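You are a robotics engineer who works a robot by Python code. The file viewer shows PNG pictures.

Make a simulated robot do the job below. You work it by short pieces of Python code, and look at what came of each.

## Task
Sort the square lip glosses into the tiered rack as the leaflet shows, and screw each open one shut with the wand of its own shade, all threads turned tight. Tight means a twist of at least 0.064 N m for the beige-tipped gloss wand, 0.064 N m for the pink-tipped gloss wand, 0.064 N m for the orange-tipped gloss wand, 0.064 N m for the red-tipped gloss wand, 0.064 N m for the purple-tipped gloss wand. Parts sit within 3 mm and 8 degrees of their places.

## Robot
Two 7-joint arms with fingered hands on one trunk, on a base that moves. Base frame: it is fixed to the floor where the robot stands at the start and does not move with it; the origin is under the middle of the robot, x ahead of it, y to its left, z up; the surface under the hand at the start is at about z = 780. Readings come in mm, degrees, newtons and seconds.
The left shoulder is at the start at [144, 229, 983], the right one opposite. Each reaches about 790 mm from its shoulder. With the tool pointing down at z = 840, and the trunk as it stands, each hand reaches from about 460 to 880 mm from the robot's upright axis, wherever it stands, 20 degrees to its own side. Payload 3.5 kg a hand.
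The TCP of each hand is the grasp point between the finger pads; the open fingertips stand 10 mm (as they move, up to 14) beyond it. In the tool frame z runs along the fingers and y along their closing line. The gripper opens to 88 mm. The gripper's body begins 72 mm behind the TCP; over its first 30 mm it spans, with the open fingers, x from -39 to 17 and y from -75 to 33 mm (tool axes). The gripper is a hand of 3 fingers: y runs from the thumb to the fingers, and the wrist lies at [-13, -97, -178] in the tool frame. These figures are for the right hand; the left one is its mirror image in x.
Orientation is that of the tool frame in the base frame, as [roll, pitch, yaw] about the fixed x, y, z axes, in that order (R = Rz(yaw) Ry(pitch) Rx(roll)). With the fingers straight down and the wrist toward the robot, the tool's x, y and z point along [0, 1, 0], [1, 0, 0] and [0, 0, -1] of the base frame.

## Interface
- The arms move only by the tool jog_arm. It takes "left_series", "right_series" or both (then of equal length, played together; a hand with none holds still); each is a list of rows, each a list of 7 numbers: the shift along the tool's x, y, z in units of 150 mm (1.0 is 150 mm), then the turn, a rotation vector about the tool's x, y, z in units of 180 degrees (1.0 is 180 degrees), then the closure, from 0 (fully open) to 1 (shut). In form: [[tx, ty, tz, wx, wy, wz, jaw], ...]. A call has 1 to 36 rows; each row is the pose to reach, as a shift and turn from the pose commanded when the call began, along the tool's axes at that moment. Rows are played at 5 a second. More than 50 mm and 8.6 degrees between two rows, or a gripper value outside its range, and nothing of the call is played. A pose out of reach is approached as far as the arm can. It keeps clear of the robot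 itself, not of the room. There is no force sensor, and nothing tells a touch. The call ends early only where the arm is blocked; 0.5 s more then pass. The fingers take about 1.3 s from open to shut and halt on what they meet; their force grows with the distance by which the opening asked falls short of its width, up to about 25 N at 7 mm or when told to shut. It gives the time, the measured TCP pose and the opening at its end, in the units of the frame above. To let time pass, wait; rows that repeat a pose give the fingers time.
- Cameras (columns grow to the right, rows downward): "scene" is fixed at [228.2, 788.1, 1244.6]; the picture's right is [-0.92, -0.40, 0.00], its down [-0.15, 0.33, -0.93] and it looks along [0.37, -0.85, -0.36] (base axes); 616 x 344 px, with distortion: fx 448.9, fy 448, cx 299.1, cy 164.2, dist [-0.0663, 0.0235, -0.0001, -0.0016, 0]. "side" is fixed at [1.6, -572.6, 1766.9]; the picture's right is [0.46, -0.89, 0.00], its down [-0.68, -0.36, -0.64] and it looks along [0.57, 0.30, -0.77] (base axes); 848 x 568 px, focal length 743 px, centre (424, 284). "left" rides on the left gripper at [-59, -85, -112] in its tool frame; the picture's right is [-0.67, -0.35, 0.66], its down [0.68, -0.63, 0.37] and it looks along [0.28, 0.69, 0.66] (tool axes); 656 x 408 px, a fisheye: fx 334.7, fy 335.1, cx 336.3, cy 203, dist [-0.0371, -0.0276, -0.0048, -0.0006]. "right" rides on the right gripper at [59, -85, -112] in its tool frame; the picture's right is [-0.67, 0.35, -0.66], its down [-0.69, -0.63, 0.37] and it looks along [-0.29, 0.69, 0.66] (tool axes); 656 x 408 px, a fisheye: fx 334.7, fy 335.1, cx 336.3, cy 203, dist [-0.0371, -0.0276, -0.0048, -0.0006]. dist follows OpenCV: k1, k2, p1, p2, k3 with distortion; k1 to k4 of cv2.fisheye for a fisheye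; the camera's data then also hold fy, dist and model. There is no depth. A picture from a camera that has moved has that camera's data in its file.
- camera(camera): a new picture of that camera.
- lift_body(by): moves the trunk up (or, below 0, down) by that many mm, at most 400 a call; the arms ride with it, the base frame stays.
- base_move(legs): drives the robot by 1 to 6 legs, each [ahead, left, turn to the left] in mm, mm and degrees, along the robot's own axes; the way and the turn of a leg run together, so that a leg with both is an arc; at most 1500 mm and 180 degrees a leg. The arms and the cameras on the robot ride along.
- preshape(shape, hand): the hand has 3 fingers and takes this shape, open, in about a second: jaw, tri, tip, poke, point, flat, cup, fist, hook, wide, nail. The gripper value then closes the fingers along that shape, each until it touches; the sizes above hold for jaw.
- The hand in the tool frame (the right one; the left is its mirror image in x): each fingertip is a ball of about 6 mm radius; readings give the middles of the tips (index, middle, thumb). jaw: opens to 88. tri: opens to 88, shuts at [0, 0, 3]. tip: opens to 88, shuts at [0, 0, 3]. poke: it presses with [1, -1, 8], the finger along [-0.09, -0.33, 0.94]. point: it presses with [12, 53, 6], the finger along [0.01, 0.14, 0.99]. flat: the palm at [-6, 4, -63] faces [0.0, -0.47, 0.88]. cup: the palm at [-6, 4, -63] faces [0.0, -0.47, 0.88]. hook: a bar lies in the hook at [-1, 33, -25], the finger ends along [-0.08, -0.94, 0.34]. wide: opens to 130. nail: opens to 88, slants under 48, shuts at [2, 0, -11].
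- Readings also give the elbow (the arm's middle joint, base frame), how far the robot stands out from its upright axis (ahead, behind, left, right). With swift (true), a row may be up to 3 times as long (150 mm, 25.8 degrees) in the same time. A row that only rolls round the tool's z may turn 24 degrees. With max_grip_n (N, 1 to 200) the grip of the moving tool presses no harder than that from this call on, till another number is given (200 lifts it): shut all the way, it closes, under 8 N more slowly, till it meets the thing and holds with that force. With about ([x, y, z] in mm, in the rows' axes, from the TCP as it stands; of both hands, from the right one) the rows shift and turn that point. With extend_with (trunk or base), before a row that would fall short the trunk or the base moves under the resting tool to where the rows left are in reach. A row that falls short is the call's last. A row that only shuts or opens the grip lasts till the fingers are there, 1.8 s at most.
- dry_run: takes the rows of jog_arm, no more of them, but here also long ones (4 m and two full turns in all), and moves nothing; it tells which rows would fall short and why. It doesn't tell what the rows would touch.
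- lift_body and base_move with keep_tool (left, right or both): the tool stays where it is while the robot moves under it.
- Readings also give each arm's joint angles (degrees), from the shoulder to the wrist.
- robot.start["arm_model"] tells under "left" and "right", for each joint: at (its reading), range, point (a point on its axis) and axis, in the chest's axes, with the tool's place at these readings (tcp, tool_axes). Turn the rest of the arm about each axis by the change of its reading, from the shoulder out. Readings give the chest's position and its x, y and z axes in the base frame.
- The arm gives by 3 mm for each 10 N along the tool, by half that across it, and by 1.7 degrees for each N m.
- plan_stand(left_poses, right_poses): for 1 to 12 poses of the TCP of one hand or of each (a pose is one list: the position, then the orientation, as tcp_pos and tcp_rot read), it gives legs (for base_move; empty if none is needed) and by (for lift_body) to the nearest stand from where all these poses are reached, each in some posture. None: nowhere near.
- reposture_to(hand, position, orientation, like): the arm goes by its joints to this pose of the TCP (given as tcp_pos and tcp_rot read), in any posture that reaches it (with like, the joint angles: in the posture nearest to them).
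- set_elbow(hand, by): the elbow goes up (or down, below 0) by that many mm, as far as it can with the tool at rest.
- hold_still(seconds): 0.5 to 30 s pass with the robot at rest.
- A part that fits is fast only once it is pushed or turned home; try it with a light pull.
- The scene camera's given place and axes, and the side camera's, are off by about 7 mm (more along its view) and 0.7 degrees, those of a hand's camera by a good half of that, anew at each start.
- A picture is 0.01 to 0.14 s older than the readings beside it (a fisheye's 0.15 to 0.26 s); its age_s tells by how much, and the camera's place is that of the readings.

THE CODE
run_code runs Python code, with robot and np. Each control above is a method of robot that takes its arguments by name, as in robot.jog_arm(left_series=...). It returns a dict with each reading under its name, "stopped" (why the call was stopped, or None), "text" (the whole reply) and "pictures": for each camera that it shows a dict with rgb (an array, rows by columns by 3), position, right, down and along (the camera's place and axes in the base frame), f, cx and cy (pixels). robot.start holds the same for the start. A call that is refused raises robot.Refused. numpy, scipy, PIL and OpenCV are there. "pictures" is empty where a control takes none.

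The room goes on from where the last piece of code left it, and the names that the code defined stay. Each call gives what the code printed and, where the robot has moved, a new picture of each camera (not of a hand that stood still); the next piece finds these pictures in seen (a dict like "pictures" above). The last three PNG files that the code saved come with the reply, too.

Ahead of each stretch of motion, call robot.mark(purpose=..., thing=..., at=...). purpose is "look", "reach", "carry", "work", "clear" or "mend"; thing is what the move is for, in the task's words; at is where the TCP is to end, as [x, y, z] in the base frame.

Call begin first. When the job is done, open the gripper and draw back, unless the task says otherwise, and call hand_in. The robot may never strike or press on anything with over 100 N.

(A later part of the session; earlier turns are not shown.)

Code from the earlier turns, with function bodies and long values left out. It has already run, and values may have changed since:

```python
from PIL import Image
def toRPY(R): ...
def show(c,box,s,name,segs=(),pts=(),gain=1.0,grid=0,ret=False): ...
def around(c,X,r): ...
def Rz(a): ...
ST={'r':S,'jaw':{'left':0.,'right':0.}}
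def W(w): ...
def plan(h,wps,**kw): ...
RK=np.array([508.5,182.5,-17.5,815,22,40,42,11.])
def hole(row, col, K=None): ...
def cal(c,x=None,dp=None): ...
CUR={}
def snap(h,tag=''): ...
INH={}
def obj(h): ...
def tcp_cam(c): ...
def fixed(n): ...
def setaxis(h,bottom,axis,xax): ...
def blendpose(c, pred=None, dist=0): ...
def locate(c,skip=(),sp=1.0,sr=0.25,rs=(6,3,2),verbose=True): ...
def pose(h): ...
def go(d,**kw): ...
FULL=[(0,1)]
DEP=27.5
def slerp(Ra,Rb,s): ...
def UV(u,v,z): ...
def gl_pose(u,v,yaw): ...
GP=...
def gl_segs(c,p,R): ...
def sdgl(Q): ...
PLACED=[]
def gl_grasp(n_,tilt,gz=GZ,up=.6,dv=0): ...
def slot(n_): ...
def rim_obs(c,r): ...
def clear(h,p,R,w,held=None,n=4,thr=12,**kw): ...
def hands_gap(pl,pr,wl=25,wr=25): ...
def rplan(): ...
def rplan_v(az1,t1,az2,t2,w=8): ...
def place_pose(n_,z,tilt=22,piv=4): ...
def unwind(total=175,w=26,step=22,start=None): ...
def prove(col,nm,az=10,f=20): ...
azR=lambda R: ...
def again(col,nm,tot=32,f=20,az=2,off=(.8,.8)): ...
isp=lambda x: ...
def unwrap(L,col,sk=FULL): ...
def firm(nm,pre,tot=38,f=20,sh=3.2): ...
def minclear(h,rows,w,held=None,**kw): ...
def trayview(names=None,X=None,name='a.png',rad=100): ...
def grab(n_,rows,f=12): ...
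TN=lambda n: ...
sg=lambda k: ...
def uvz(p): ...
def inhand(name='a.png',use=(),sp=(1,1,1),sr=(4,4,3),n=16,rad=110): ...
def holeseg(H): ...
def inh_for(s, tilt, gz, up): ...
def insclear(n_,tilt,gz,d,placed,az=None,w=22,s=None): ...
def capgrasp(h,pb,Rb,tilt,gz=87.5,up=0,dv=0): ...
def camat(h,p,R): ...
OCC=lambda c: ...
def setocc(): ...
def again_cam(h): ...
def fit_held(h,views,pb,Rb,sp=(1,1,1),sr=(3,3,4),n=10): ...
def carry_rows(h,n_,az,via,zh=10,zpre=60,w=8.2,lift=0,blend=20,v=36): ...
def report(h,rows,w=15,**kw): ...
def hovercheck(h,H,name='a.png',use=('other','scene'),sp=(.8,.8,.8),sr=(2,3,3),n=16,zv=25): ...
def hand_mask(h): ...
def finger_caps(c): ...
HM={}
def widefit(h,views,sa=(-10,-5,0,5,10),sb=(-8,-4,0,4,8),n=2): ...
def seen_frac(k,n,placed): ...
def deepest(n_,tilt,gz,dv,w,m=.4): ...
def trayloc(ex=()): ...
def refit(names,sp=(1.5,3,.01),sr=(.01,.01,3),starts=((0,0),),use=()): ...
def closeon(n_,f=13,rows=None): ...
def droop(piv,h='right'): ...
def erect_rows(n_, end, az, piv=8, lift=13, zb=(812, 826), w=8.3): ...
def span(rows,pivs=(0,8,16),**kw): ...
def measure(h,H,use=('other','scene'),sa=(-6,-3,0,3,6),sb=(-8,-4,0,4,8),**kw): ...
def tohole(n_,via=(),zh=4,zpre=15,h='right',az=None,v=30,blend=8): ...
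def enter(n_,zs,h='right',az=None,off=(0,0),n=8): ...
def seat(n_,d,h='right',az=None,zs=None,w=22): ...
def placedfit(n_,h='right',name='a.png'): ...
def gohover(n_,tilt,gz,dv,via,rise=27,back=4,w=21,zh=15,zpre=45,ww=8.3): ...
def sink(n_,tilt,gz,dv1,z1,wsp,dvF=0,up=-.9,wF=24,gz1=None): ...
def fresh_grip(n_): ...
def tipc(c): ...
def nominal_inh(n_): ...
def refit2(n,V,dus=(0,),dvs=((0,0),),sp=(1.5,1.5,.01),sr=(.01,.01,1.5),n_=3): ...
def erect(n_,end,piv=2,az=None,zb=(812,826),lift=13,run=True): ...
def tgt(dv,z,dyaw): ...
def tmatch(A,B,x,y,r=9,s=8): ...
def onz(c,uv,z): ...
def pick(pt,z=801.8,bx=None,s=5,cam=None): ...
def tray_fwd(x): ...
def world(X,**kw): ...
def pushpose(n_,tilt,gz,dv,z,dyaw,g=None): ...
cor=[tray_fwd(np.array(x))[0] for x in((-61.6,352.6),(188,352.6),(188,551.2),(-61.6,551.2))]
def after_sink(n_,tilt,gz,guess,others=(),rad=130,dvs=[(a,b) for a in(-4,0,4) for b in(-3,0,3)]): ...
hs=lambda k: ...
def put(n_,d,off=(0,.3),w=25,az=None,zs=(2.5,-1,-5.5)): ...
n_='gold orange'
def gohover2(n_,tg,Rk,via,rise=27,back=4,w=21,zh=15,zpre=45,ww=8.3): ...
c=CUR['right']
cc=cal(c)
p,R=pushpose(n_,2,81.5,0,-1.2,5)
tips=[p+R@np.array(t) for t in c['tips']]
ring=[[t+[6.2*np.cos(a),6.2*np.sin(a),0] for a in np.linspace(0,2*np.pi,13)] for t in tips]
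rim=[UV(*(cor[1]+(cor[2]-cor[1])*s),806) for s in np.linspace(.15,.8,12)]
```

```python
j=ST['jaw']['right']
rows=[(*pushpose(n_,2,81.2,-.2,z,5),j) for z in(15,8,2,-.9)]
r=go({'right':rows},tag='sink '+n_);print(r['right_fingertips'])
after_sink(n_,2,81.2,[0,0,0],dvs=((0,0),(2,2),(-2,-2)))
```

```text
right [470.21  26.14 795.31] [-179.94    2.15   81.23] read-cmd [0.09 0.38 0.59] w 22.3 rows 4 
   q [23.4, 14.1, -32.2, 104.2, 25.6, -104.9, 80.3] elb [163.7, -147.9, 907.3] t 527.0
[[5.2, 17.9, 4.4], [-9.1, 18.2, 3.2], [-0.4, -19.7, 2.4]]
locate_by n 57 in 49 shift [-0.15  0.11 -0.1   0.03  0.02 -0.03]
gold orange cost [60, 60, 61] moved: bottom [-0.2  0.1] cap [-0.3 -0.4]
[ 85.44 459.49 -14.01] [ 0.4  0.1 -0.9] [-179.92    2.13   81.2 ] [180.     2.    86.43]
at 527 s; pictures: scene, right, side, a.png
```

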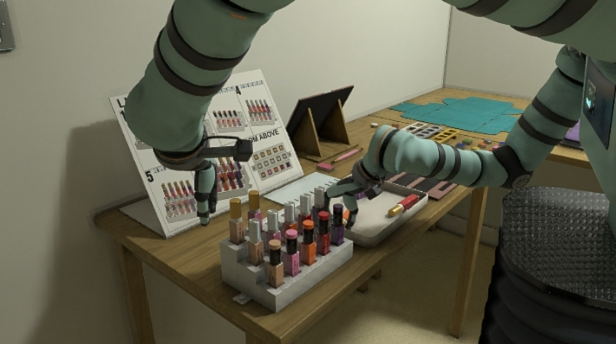

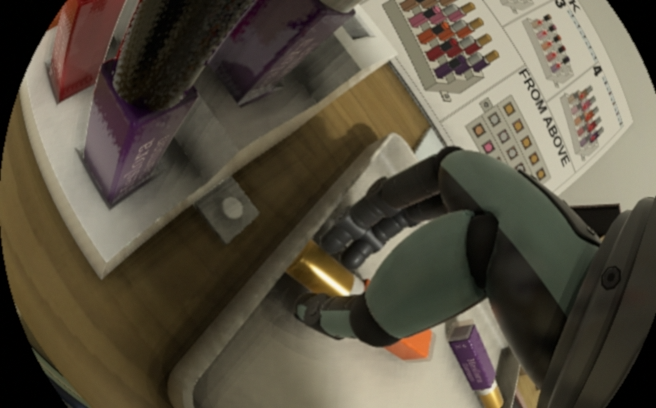

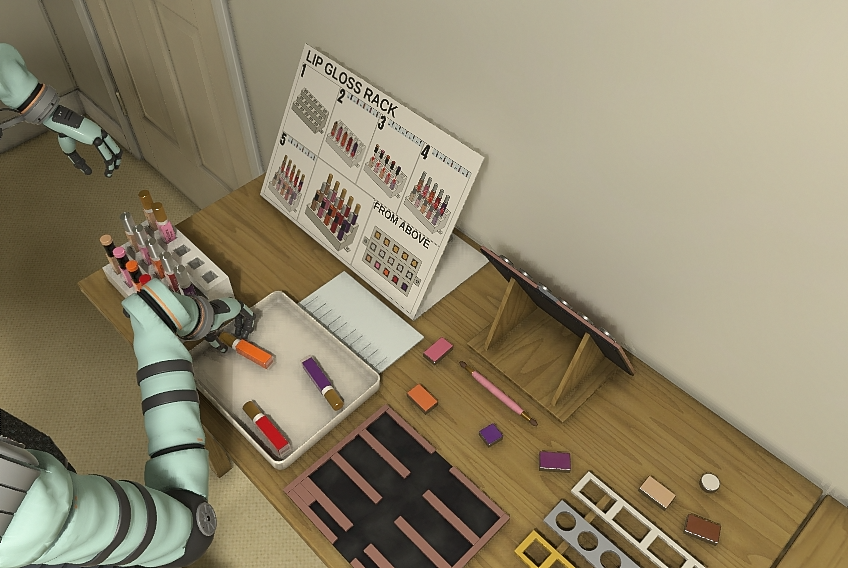

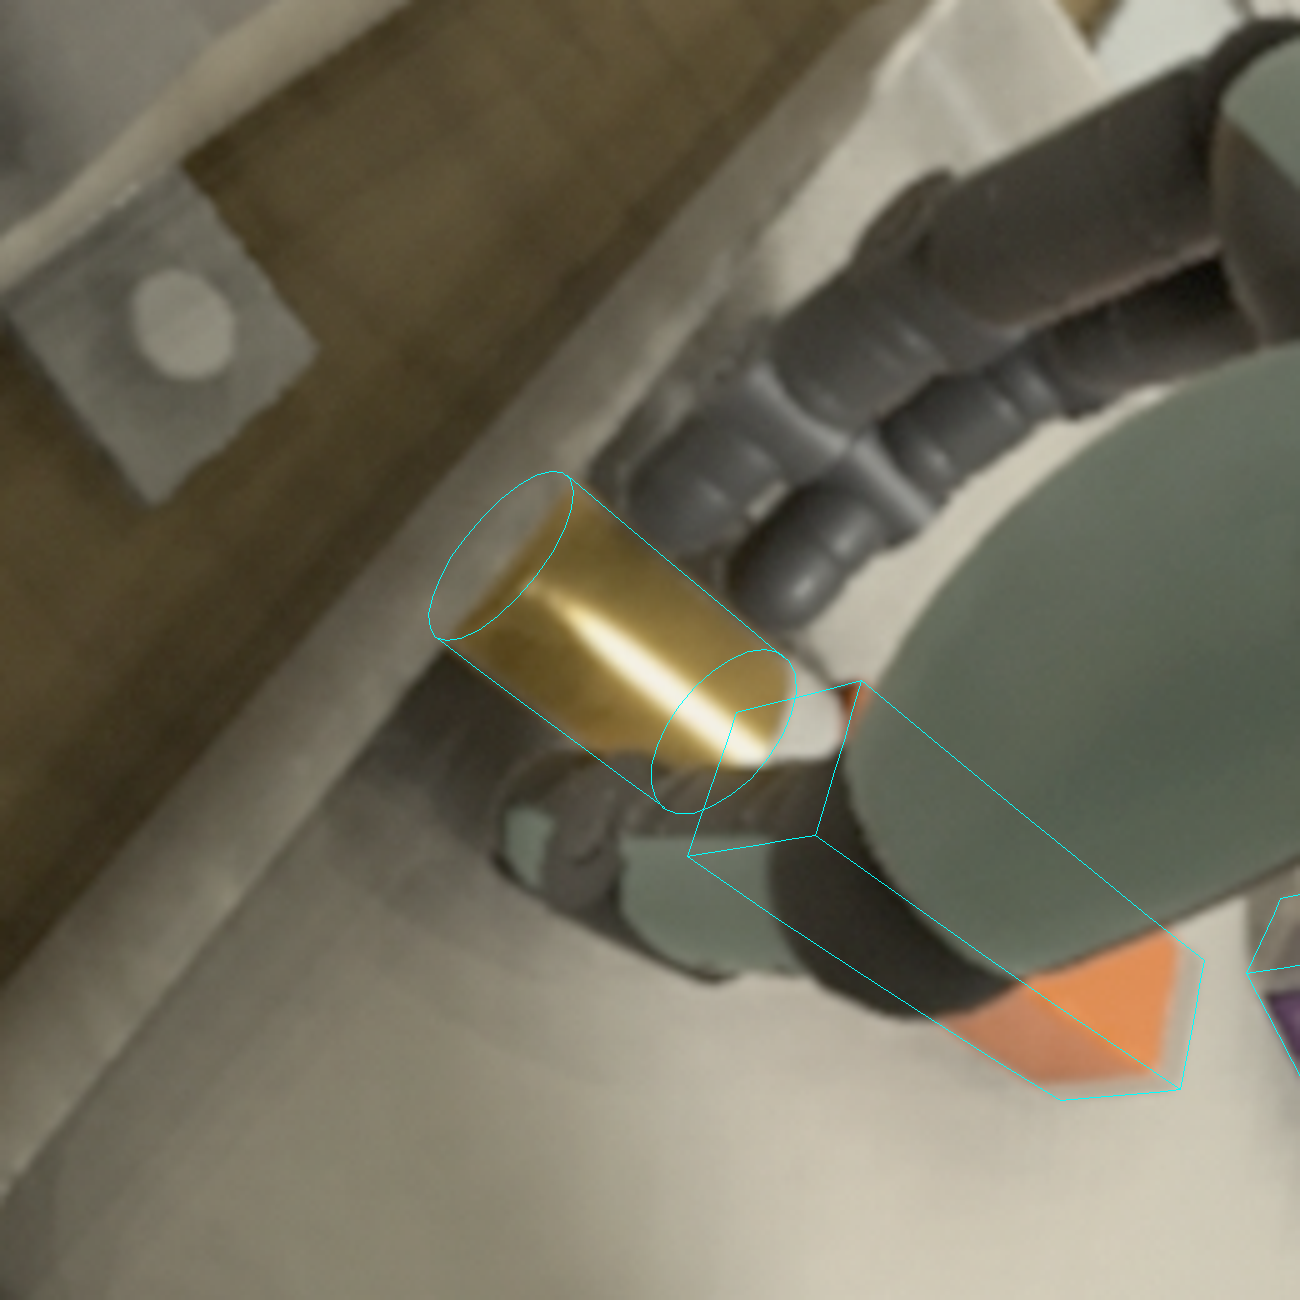

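```python
p,R=pose('right');r=go({'right':[(p,R,1.)]},max_grip_n=13,tag='grip '+n_);print(r['right_fingertips'])
def gripcheck(n_):
    HM.clear();HM['right']=hand_mask('right');c=CUR['right'];sd=fixed('side');V=[(c,cal(c)),sd]
    refit2(n_,V,dvs=((0,0),(-3,0),(-6,1),(3,0),(6,-1)),n_=4)
    o=fit_held('right',V,*gl_pose(*GP[n_]),sp=(.3,.8,.8),sr=(1,.5,1),n=8);cc=cal(c)
    show(cc,around(cc,o[0]+o[1][:,2]*60,110),4,'a.png',gl_segs(cc,*o),gain=1.5)
gripcheck(n_);print(INH['right'])
```

```text
right [470.07  26.32 795.31] [-179.88    2.22   81.28] read-cmd [0.28 0.19 0.5 ] w 12.2 rows 1 
   q [23.4, 14.1, -32.2, 104.2, 25.6, -104.9, 80.3] elb [163.7, -147.9, 907.3] t 527.9
[[5.0, 10.2, 4.1], [-8.4, 13.3, 2.6], [-0.2, -13.2, 2.8]]
gold orange cost [71, 74, 83] moved: bottom [0.  0.4] cap [0.  0.4]
fit n 81/132 in 74 x [-0.    0.04  0.04 -0.07 -0.02 -0.3 ] sd [0.25 0.22 0.24 0.26 0.3  0.81] costs [np.float64(64.6), np.float64(66.3), np.float64(66.8), np.float64(67.8)]
in hand [-83.51   6.9    5.22] axis [99.53 -8.93 -3.8 ] xaxis [ -3.88  -0.74 -99.92]
pitch 2.2 tips (along, past the axis, side): [[87.8, 2.3, 11.2], [74.3, 0.2, 13.1], [84.8, 0.8, -12.6]]
(array([-83.51,   6.9 ,   5.22]), array([[-0.04,  0.09,  1.  ],
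       [-0.01,  1.  , -0.09],
       [-1.  , -0.01, -0.04]]))
at 528 s; pictures: scene, right, side, a.png
```

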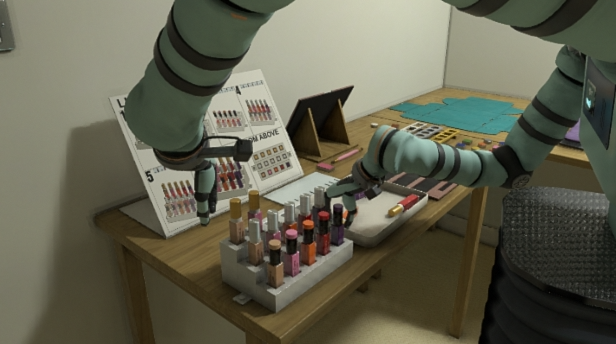

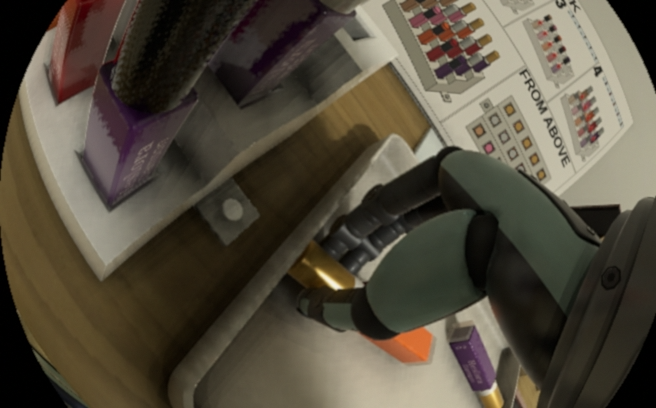

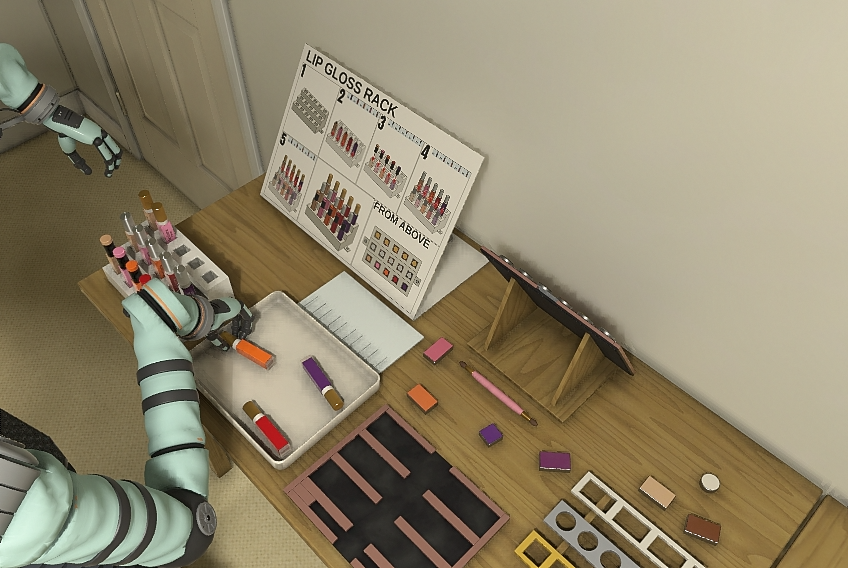

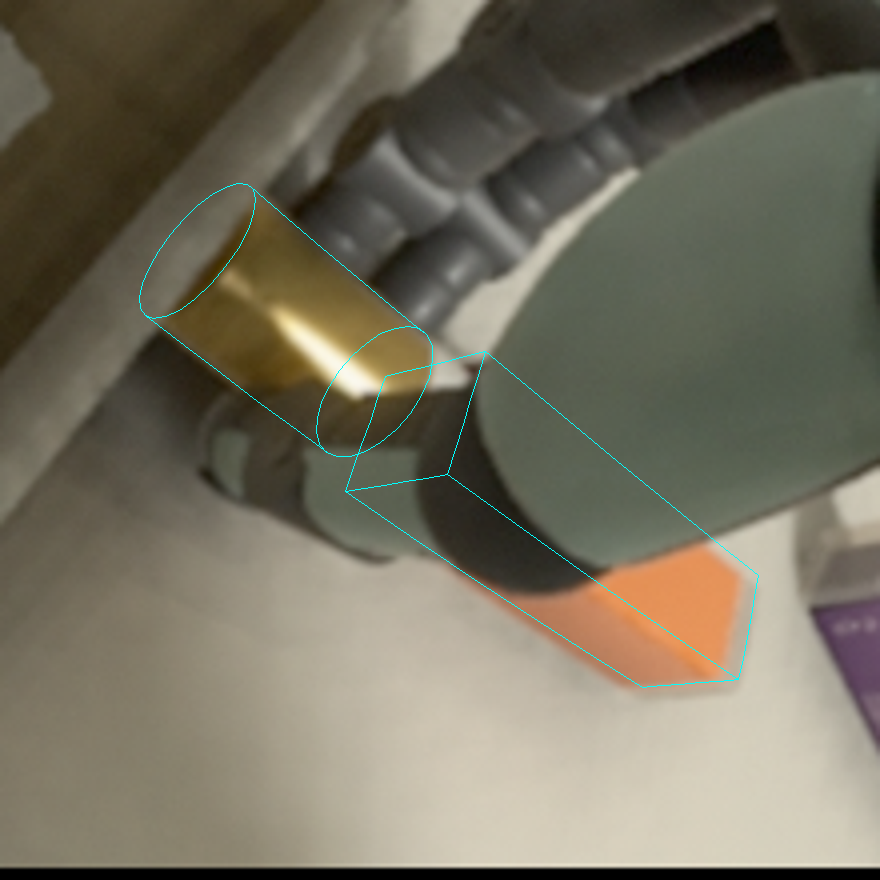

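```python
c=CUR['right'];cc=cal(c);sd=fixed('side');V=[(c,cc),sd]
widefit('right',V,sa=(-4,-2,0,2,4),sb=(-4,-2,0,2,4),n=3);o=fit_held('right',V,*obj('right'),sp=(.5,.5,.5),sr=(1,1,2),n=6)
print(uvz(o[0]),np.degrees(np.arcsin(o[1][2,2])),np.degrees(np.arcsin(o[1][2,1])))
im=Image.new('RGB',(1760,880));im.paste(show(cc,around(cc,o[0]+o[1][:,2]*50,110),4,'',gl_segs(cc,*o),gain=1.5,ret=True),(0,0));k=sd[1];im.paste(show(k,around(k,o[0]+o[1][:,2]*50,44),10,'',gl_segs(k,*o),gain=1.3,ret=True),(880,0));im.save('a.png')
```

```text
[(64, 2, 0), (69, -2, 4), (71, 0, -2), (71, 2, -2), (72, -2, 0)]
in hand [-83.48   7.08   5.26] axis [99.51 -9.13 -3.89] xaxis [ -4.06  -1.74 -99.9 ]
fit n 81/132 in 76 x [-0.01  0.01 -0.   -0.03 -0.05 -0.04] sd [0.34 0.23 0.22 0.26 0.37 1.1 ] costs [np.float64(63.0), np.float64(66.5), np.float64(70.9), np.float64(71.0)]
in hand [-83.49   7.04   5.2 ] axis [99.51 -9.08 -3.81] xaxis [ -3.99  -1.82 -99.9 ]
pitch 2.2 tips (along, past the axis, side): [[87.8, 2.3, 11.2], [74.3, 0.3, 13.1], [84.8, 0.8, -12.6]]
[ 85.5 460.  793.3] -0.014741046549744775 0.9212117080556014
at 528 s; pictures: a.png
```

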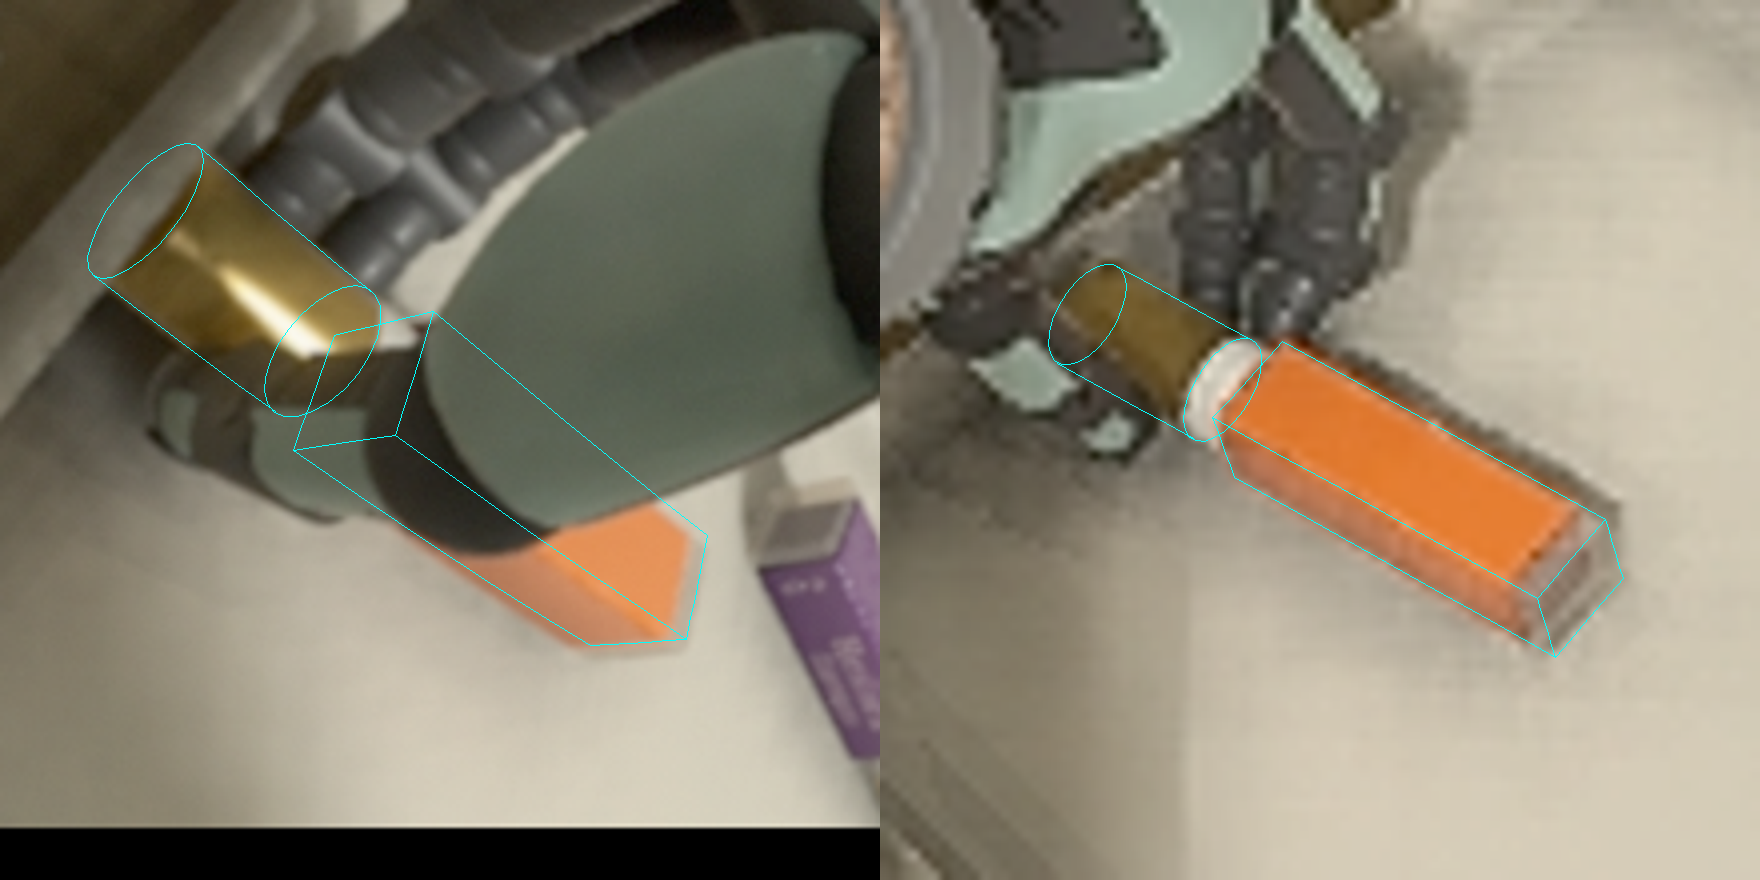

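```python
b,M=INH['right'];setaxis('right',b+[0,-1.5,0],M[:,2]+[0,.018,0],[M[0,0],0,M[2,0]])
erect(n_,(196,474,876),zb=(824,840),lift=24)
```

```text
0 ([7.2, 19.3, 34.2, 42.4, 45.2, 52.7, 51.8, 53.5, 56.8, 54.1, 43.4, 35.0, 32.7], (7.2, 'gloss', 'wall'))
14 ([9.3, 21.2, 35.1, 42.9, 47.5, 50.5, 46.3, 44.7, 47.8, 36.8, 26.7, 21.8, 21.7], (9.3, 'gloss', 'wall'))
0 [470.  26. 799.] [  24.   14.  -32.  104.   26. -105.   80.] 0.0 37 [ 164. -148.  907.]
5 [477.  27. 863.] [ 21.  19. -22. 115.  39. -96.  83.] 0.0 29 [ 151. -179.  909.]
10 [497.  36. 936.] [ 14.  21. -11. 116.  51. -62.  80.] 0.0 28 [ 119. -198.  904.]
14 [511.  42. 960.] [ 11.  20. -12. 110.  60. -33.  71.] 0.0 34 [ 102. -193.  899.]
right [509.84  39.77 959.19] [-134.5   -84.05   26.77] read-cmd [-1.38 -2.15 -0.82] w 12.0 rows 15 
   q [9.8, 14.3, -8.0, 110.8, 62.1, -38.4, 66.9] elb [94.7, -171.4, 888.6] t 531.3
[[5.0, 10.2, 4.1], [-8.8, 11.0, 3.5], [-0.3, -13.0, 2.3]]
locate n 12 in 12 rms px 0.15 shift from first guess [ 0.15 -0.27  0.31 -0.13 -0.05  0.03]
[(135, 0, -4), (138, 0, 0), (138, 0, -8), (139, 3, 0), (140, -6, -4)]
in hand [-83.59   4.99   5.17] axis [99.77 -5.45 -3.92] xaxis [ -3.95  -0.41 -99.92]
locate n 22 in 15 rms px 0.7 shift from first guess [ 0.37  0.55  0.8   0.14 -0.2  -0.02]
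locate n 12 in 12 rms px 0.15 shift from first guess [ 0.04 -0.11  0.12 -0.06 -0.01  0.02]
fit n 93/198 in 68 x [-0.05  0.09 -0.1  -0.11 -0.04 -0.39] sd [0.33 0.25 0.22 0.26 0.34 1.25] costs [np.float64(135.2), np.float64(135.2), np.float64(135.2), np.float64(135.2)]
in hand [-83.69   4.92   5.16] axis [99.79 -5.25 -3.85] xaxis [ -3.91  -1.09 -99.92]
pitch 2.2 tips (along, past the axis, side): [[88.3, 2.4, 9.9], [74.5, 1.2, 10.0], [84.3, 0.4, -13.5]]
in rack axes (back,left,up): offset [   2.46 -136.64   18.13] lean [1.09 1.76] turn -0.8
at 531 s; pictures: scene, right, side, a.png
```

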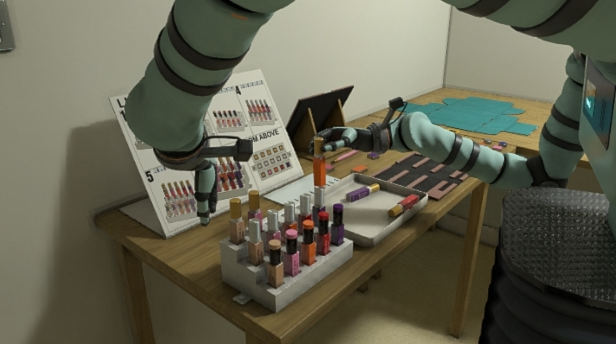

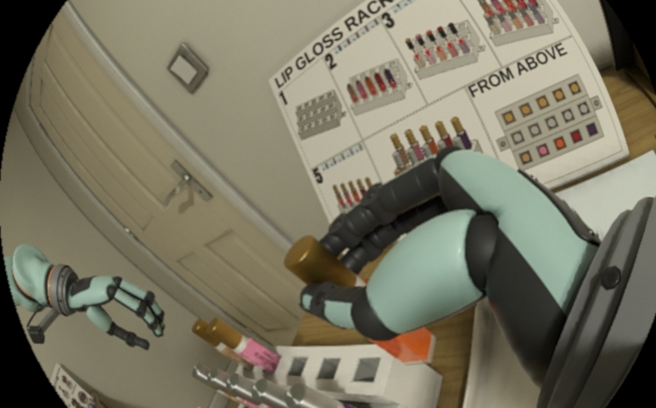

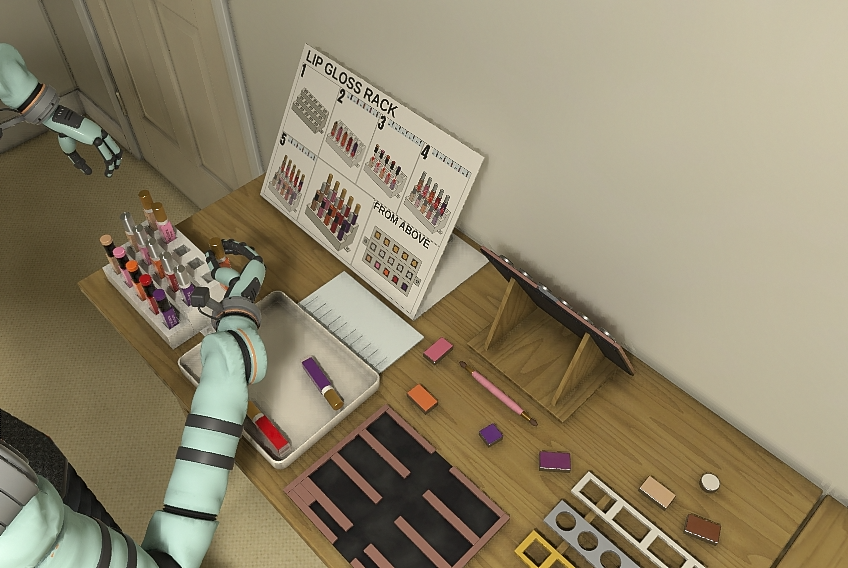

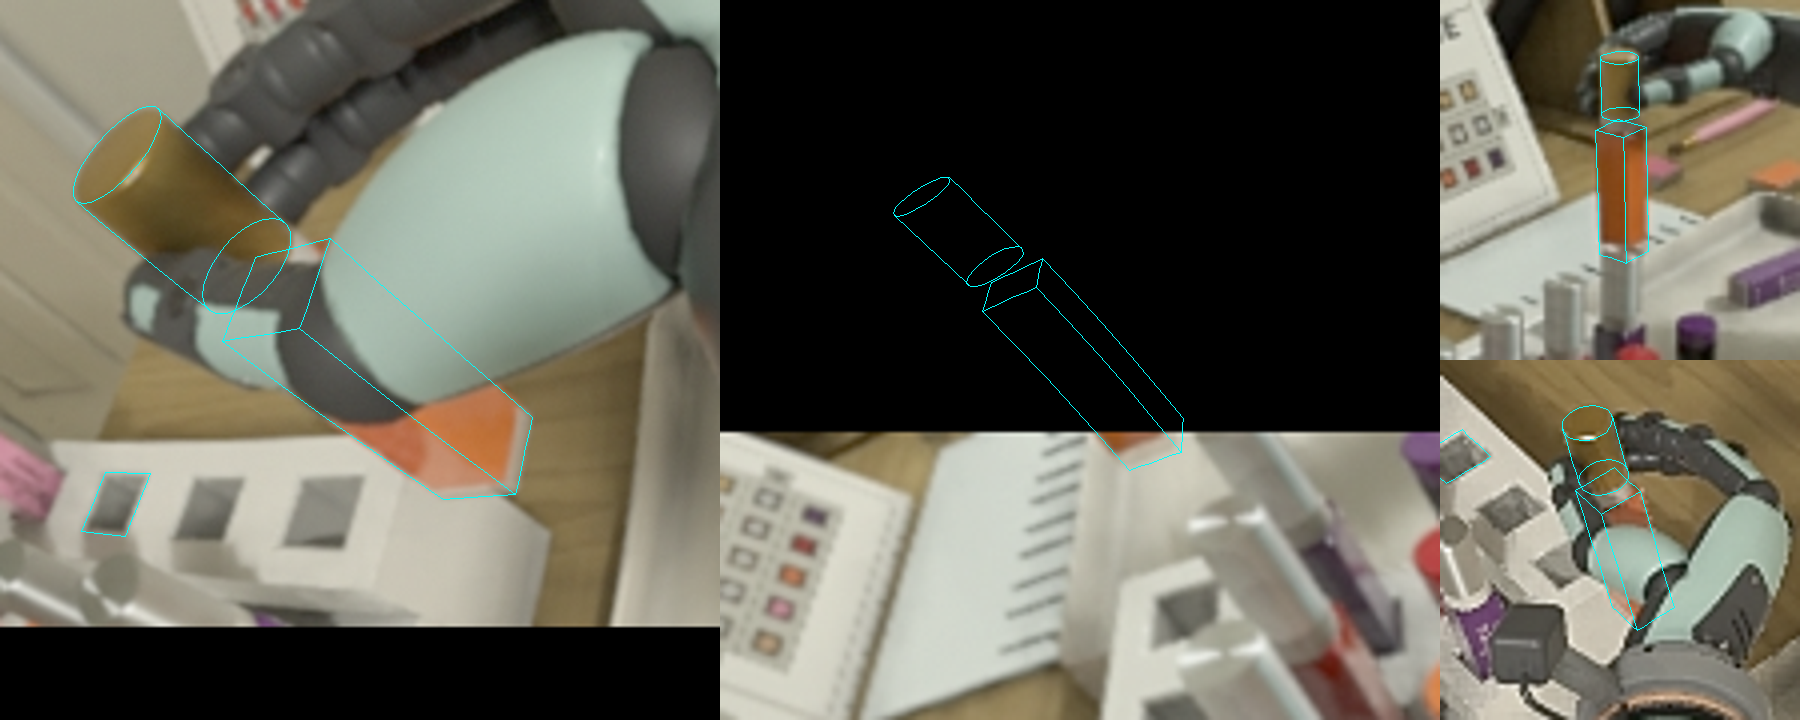

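```python
tohole(n_,via=[(240,473,877)],zpre=17,blend=10,v=36)
```

```text
([26.0, 16.0, 15.6, 15.1, 13.1], (13.1, 'gloss', 'tier2')) 121
right [546.65 169.86 944.89] [-127.07  -86.1    20.3 ] read-cmd [-0.92  0.74 -2.88] w 12.1 rows 7 
   q [20.9, 3.6, -20.7, 94.3, 38.4, -24.6, 74.9] elb [150.5, -99.9, 895.0] t 533.2
[[5.0, 10.2, 4.1], [-8.8, 11.0, 3.5], [1.3, -12.7, 1.7]]
locate n 9 in 9 rms px 0.29 shift from first guess [-0.01  0.48  0.4   0.13 -0.04  0.09]
locate n 6 in 5 rms px 0.35 shift from first guess [-0.12  0.11  0.09 -0.04  0.03 -0.02]
fit n 138/198 in 103 x [ 0.18 -0.08  0.25 -1.53 -1.2   2.48] sd [0.18 0.14 0.18 0.18 0.23 1.15] costs [np.float64(103.6), np.float64(103.6), np.float64(104.9), np.float64(105.6)]
in hand [-83.58   2.65   3.21] axis [99.95 -2.61 -1.73] xaxis [ -1.64   3.15 -99.94]
pitch 1.0 tips (along, past the axis, side): [[88.3, 2.4, 9.9], [74.5, 1.6, 10.3], [85.3, -0.0, -13.1]]
in rack axes (back,left,up): offset [-3.32 -1.03  3.43] lean [1.6  1.26] turn 2.7
[(12, (3.1, 'palm', 'in14')), (15, (1.6, 'palm', 'in14')), (18, (0.6, 'palm', 'in14')), (21, (0.2, 'palm', 'in14')), (24, (0.2, 'palm', 'in14')), (27, (-2.3, 'thumb', 'in13'))]
at 533 s; pictures: scene, right, side, a.png
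```

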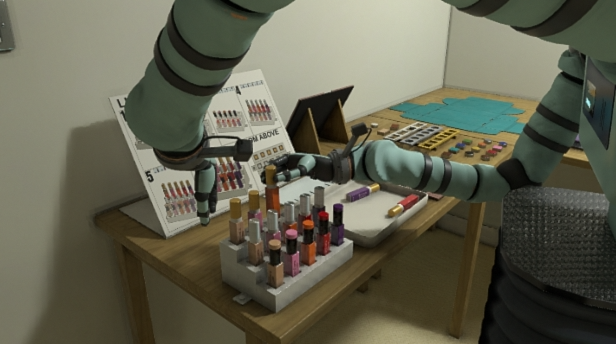

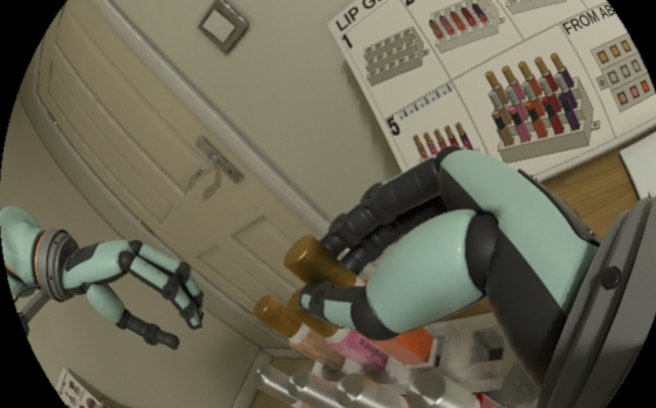

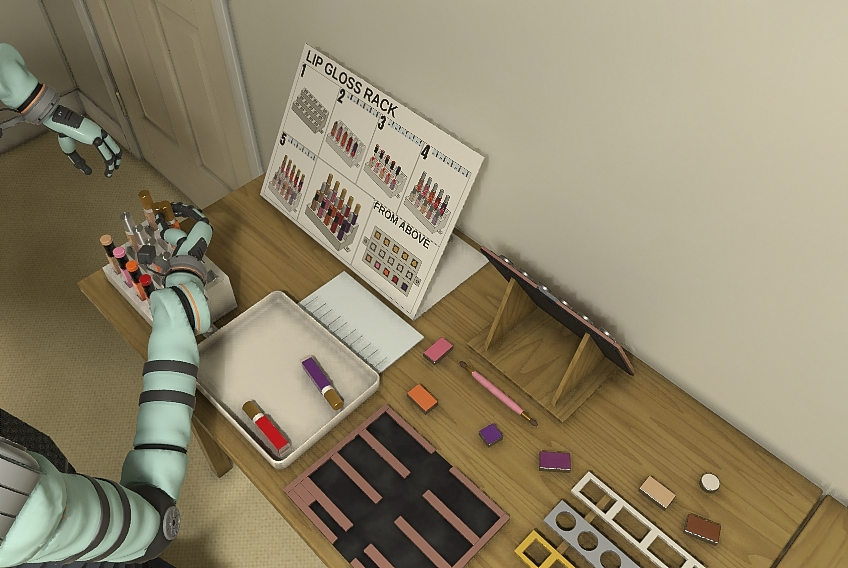

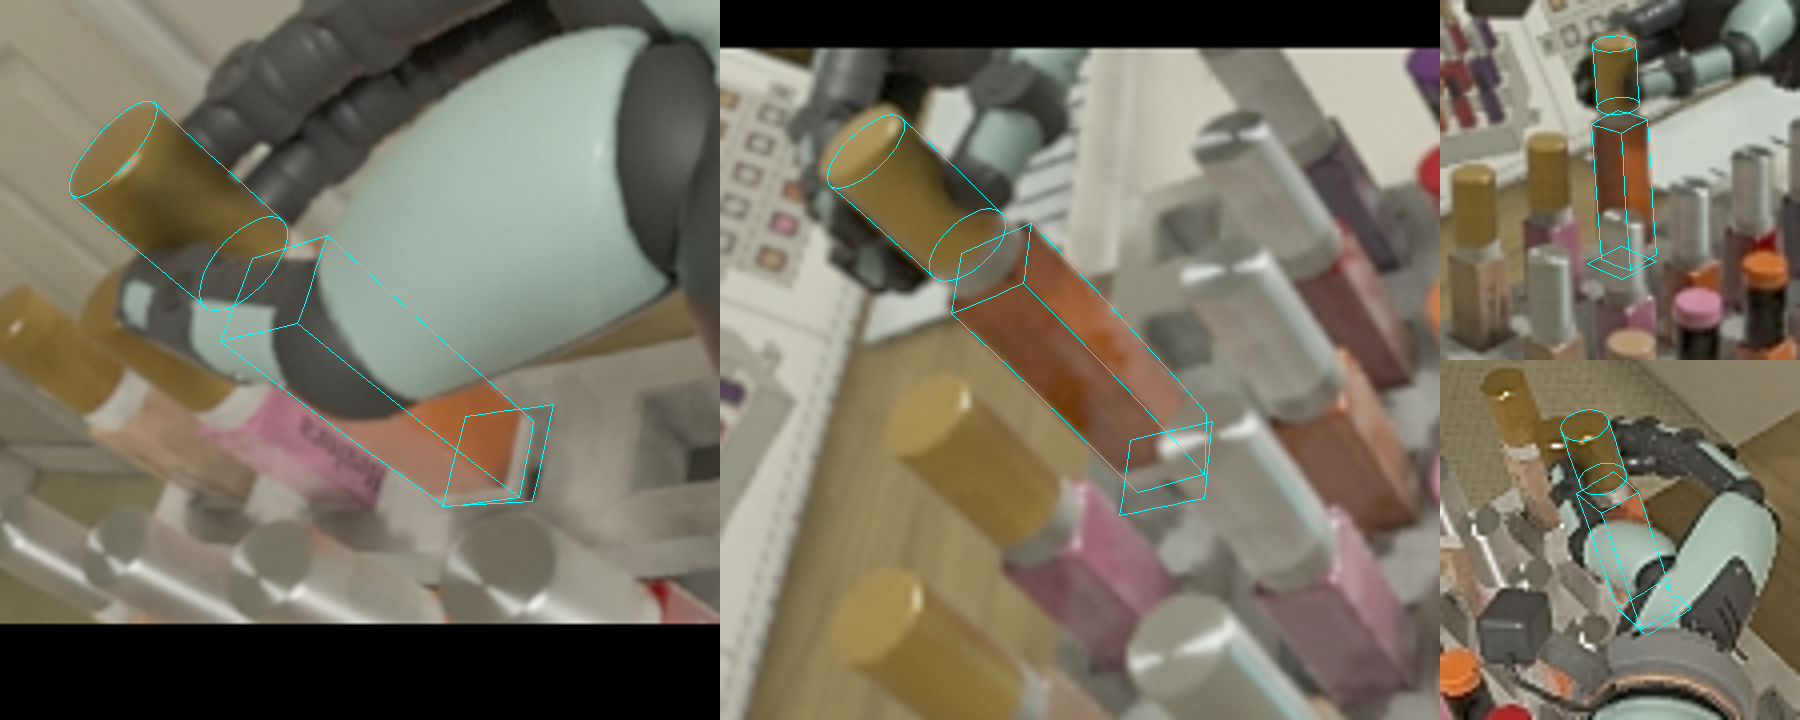

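```python
def recheck(n_,refs,sp=(1.5,1.5,1.5),sr=(2,2,3),use=('r','l','scene','side'),rb=(200,190,560,408)):
    H=hole(*slot(n_));o_=CUR['right'];c=snap('right','relook');blendpose(c,tcp_cam(o_),0);HM.clear();HM['right']=hand_mask('right');cc=locate(c,skip=FULL)
    oo=again_cam('left');F={k:fixed(k) for k in('scene','side')};F['r']=(c,cc);F['l']=(CUR['left'],oo)
    pb,Rb=fit_held('right',[F[k] for k in use],*obj('right'),sp,sr,14)
    print(Rz(RK[2]).T@(pb-H),np.degrees(Rz(RK[2]).T@Rb[:,2])[:2],(toRPY(Rb)[2]-RK[2]+45)%90-45)
    hs=lambda k:gl_segs(k,pb,Rb)+holeseg(H)+[s for q in refs for s in gl_segs(k,hole(*q)-[0,0,DEP],Rz(RK[2])) if np.array(s)[:,2].min()>hole(*q)[2]+60]+[s for c_ in range(5) if (2,c_) not in FULL for s in holeseg(hole(2,c_))]
    o=Image.new('RGB',(1800,900));o.paste(show(oo,around(oo,H+[0,0,40],90),5,'',hs(oo),gain=1.5,ret=True),(0,0));k=F['scene'][1];o.paste(show(k,around(k,H+[0,0,45],45),10,'',hs(k),gain=1.3,ret=True),(900,0));o.save('a.png')
    show(cc,rb,5,'b.png',hs(cc),gain=1.5)
recheck(n_,[(2,0),(2,1),(1,1),(1,2),(1,3),(1,4)])
```

```text
locate n 9 in 9 rms px 0.29 shift from first guess [ 0.12  0.13  0.42  0.07 -0.06  0.05]
locate n 6 in 5 rms px 0.34 shift from first guess [-0.06  0.11  0.13 -0.05  0.01 -0.01]
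fit n 195/264 in 151 x [ 0.2  -0.14  1.9   0.35 -0.03  2.56] sd [0.18 0.14 0.24 0.18 0.26 0.91] costs [np.float64(125.4), np.float64(125.6), np.float64(126.1), np.float64(126.5)]
in hand [-81.66   3.04   2.98] axis [99.93 -3.23 -1.7 ] xaxis [ -1.45   7.6  -99.7 ]
pitch 1.0 tips (along, past the axis, side): [[86.4, 2.6, 10.0], [72.5, 1.8, 10.3], [83.4, 0.1, -13.0]]
[-2.85 -1.08  5.3 ] [1.24 1.29] 5.318737927187925
at 533 s; pictures: a.png, b.png
```

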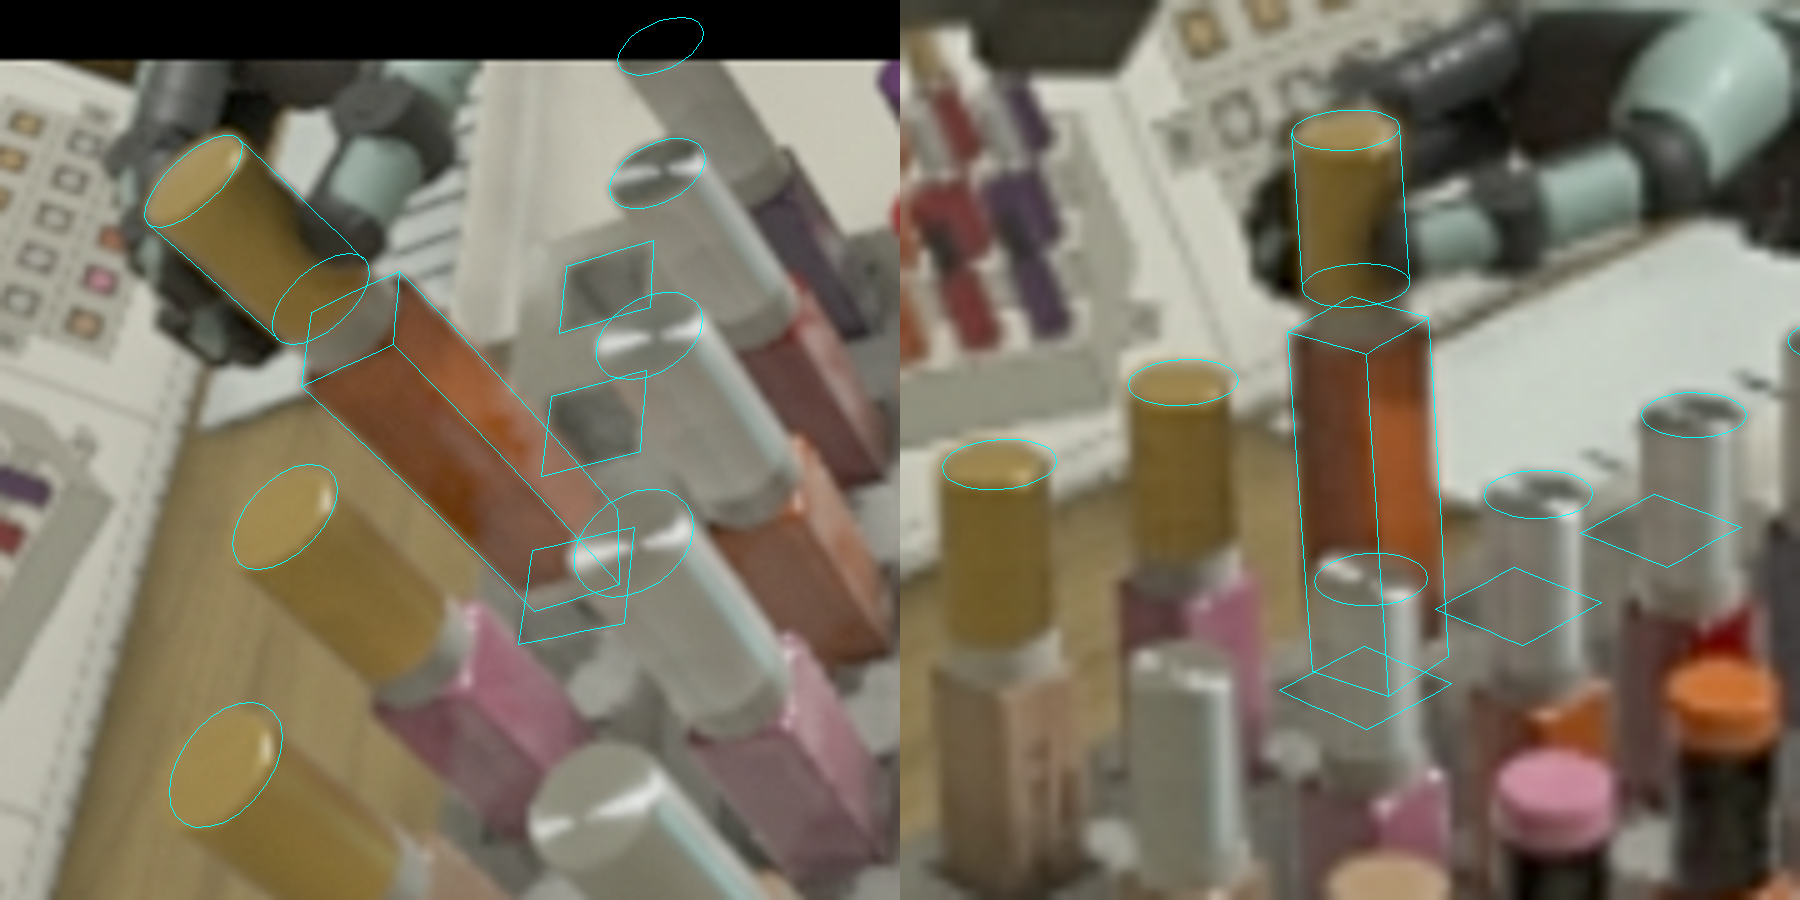

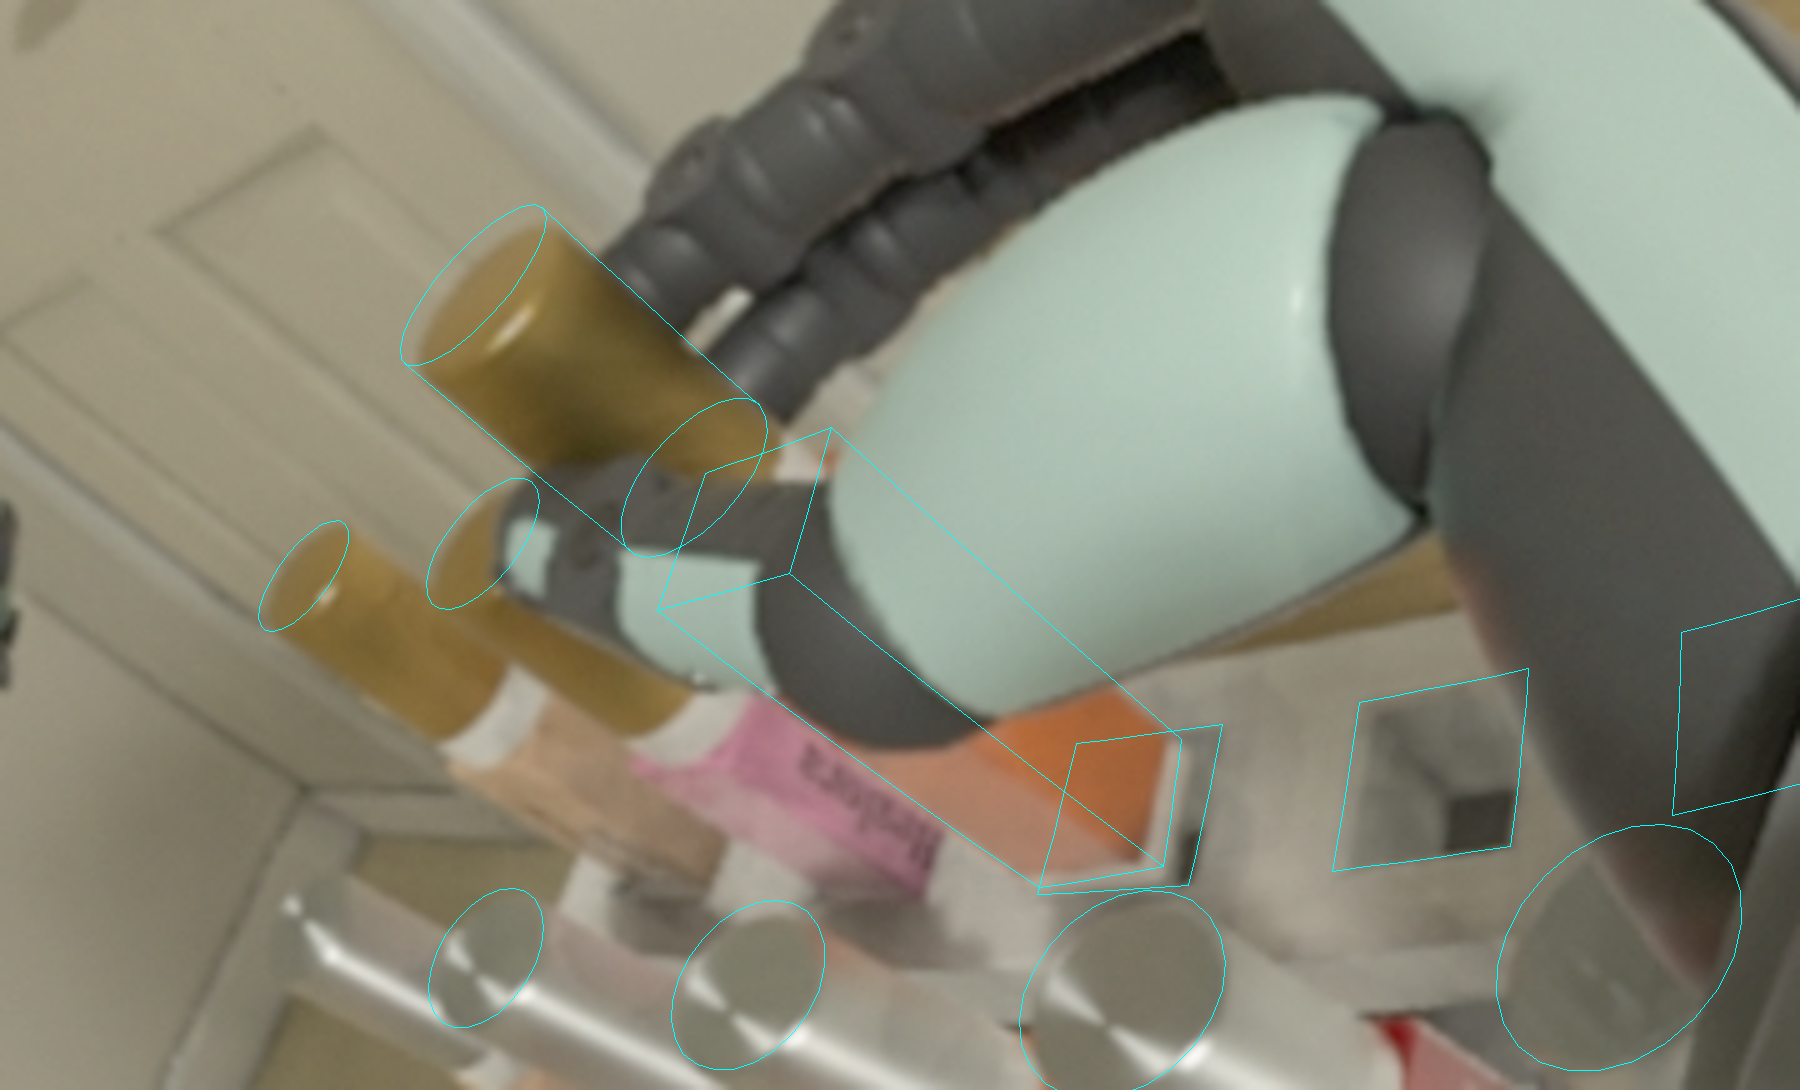

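```python
c=CUR['right'];cc=cal(c);pb,Rb=obj('right');H=hole(*slot(n_));o=Image.new('RGB',(1800,1500))
for i,t in enumerate((None,0,3)):
    R_=Rz(-5.3+(t or 0))@Rb
    o.paste(show(cc,around(cc,pb+[0,0,4],30),10,'',[] if t is None else gl_segs(cc,pb-[0,0,1.5],R_),gain=1.7,ret=True),(600*i,0))
    oo=cal(CUR['left']);o.paste(show(oo,(lambda b:(b[0]+15,b[1],b[2]-15,b[3]))(around(oo,pb+[0,0,35],45)),10,'',[] if t is None else gl_segs(oo,pb,R_),gain=1.7,ret=True),(600*i,600))
o.save('a.png')
```

```text
at 533 s; pictures: a.png
```

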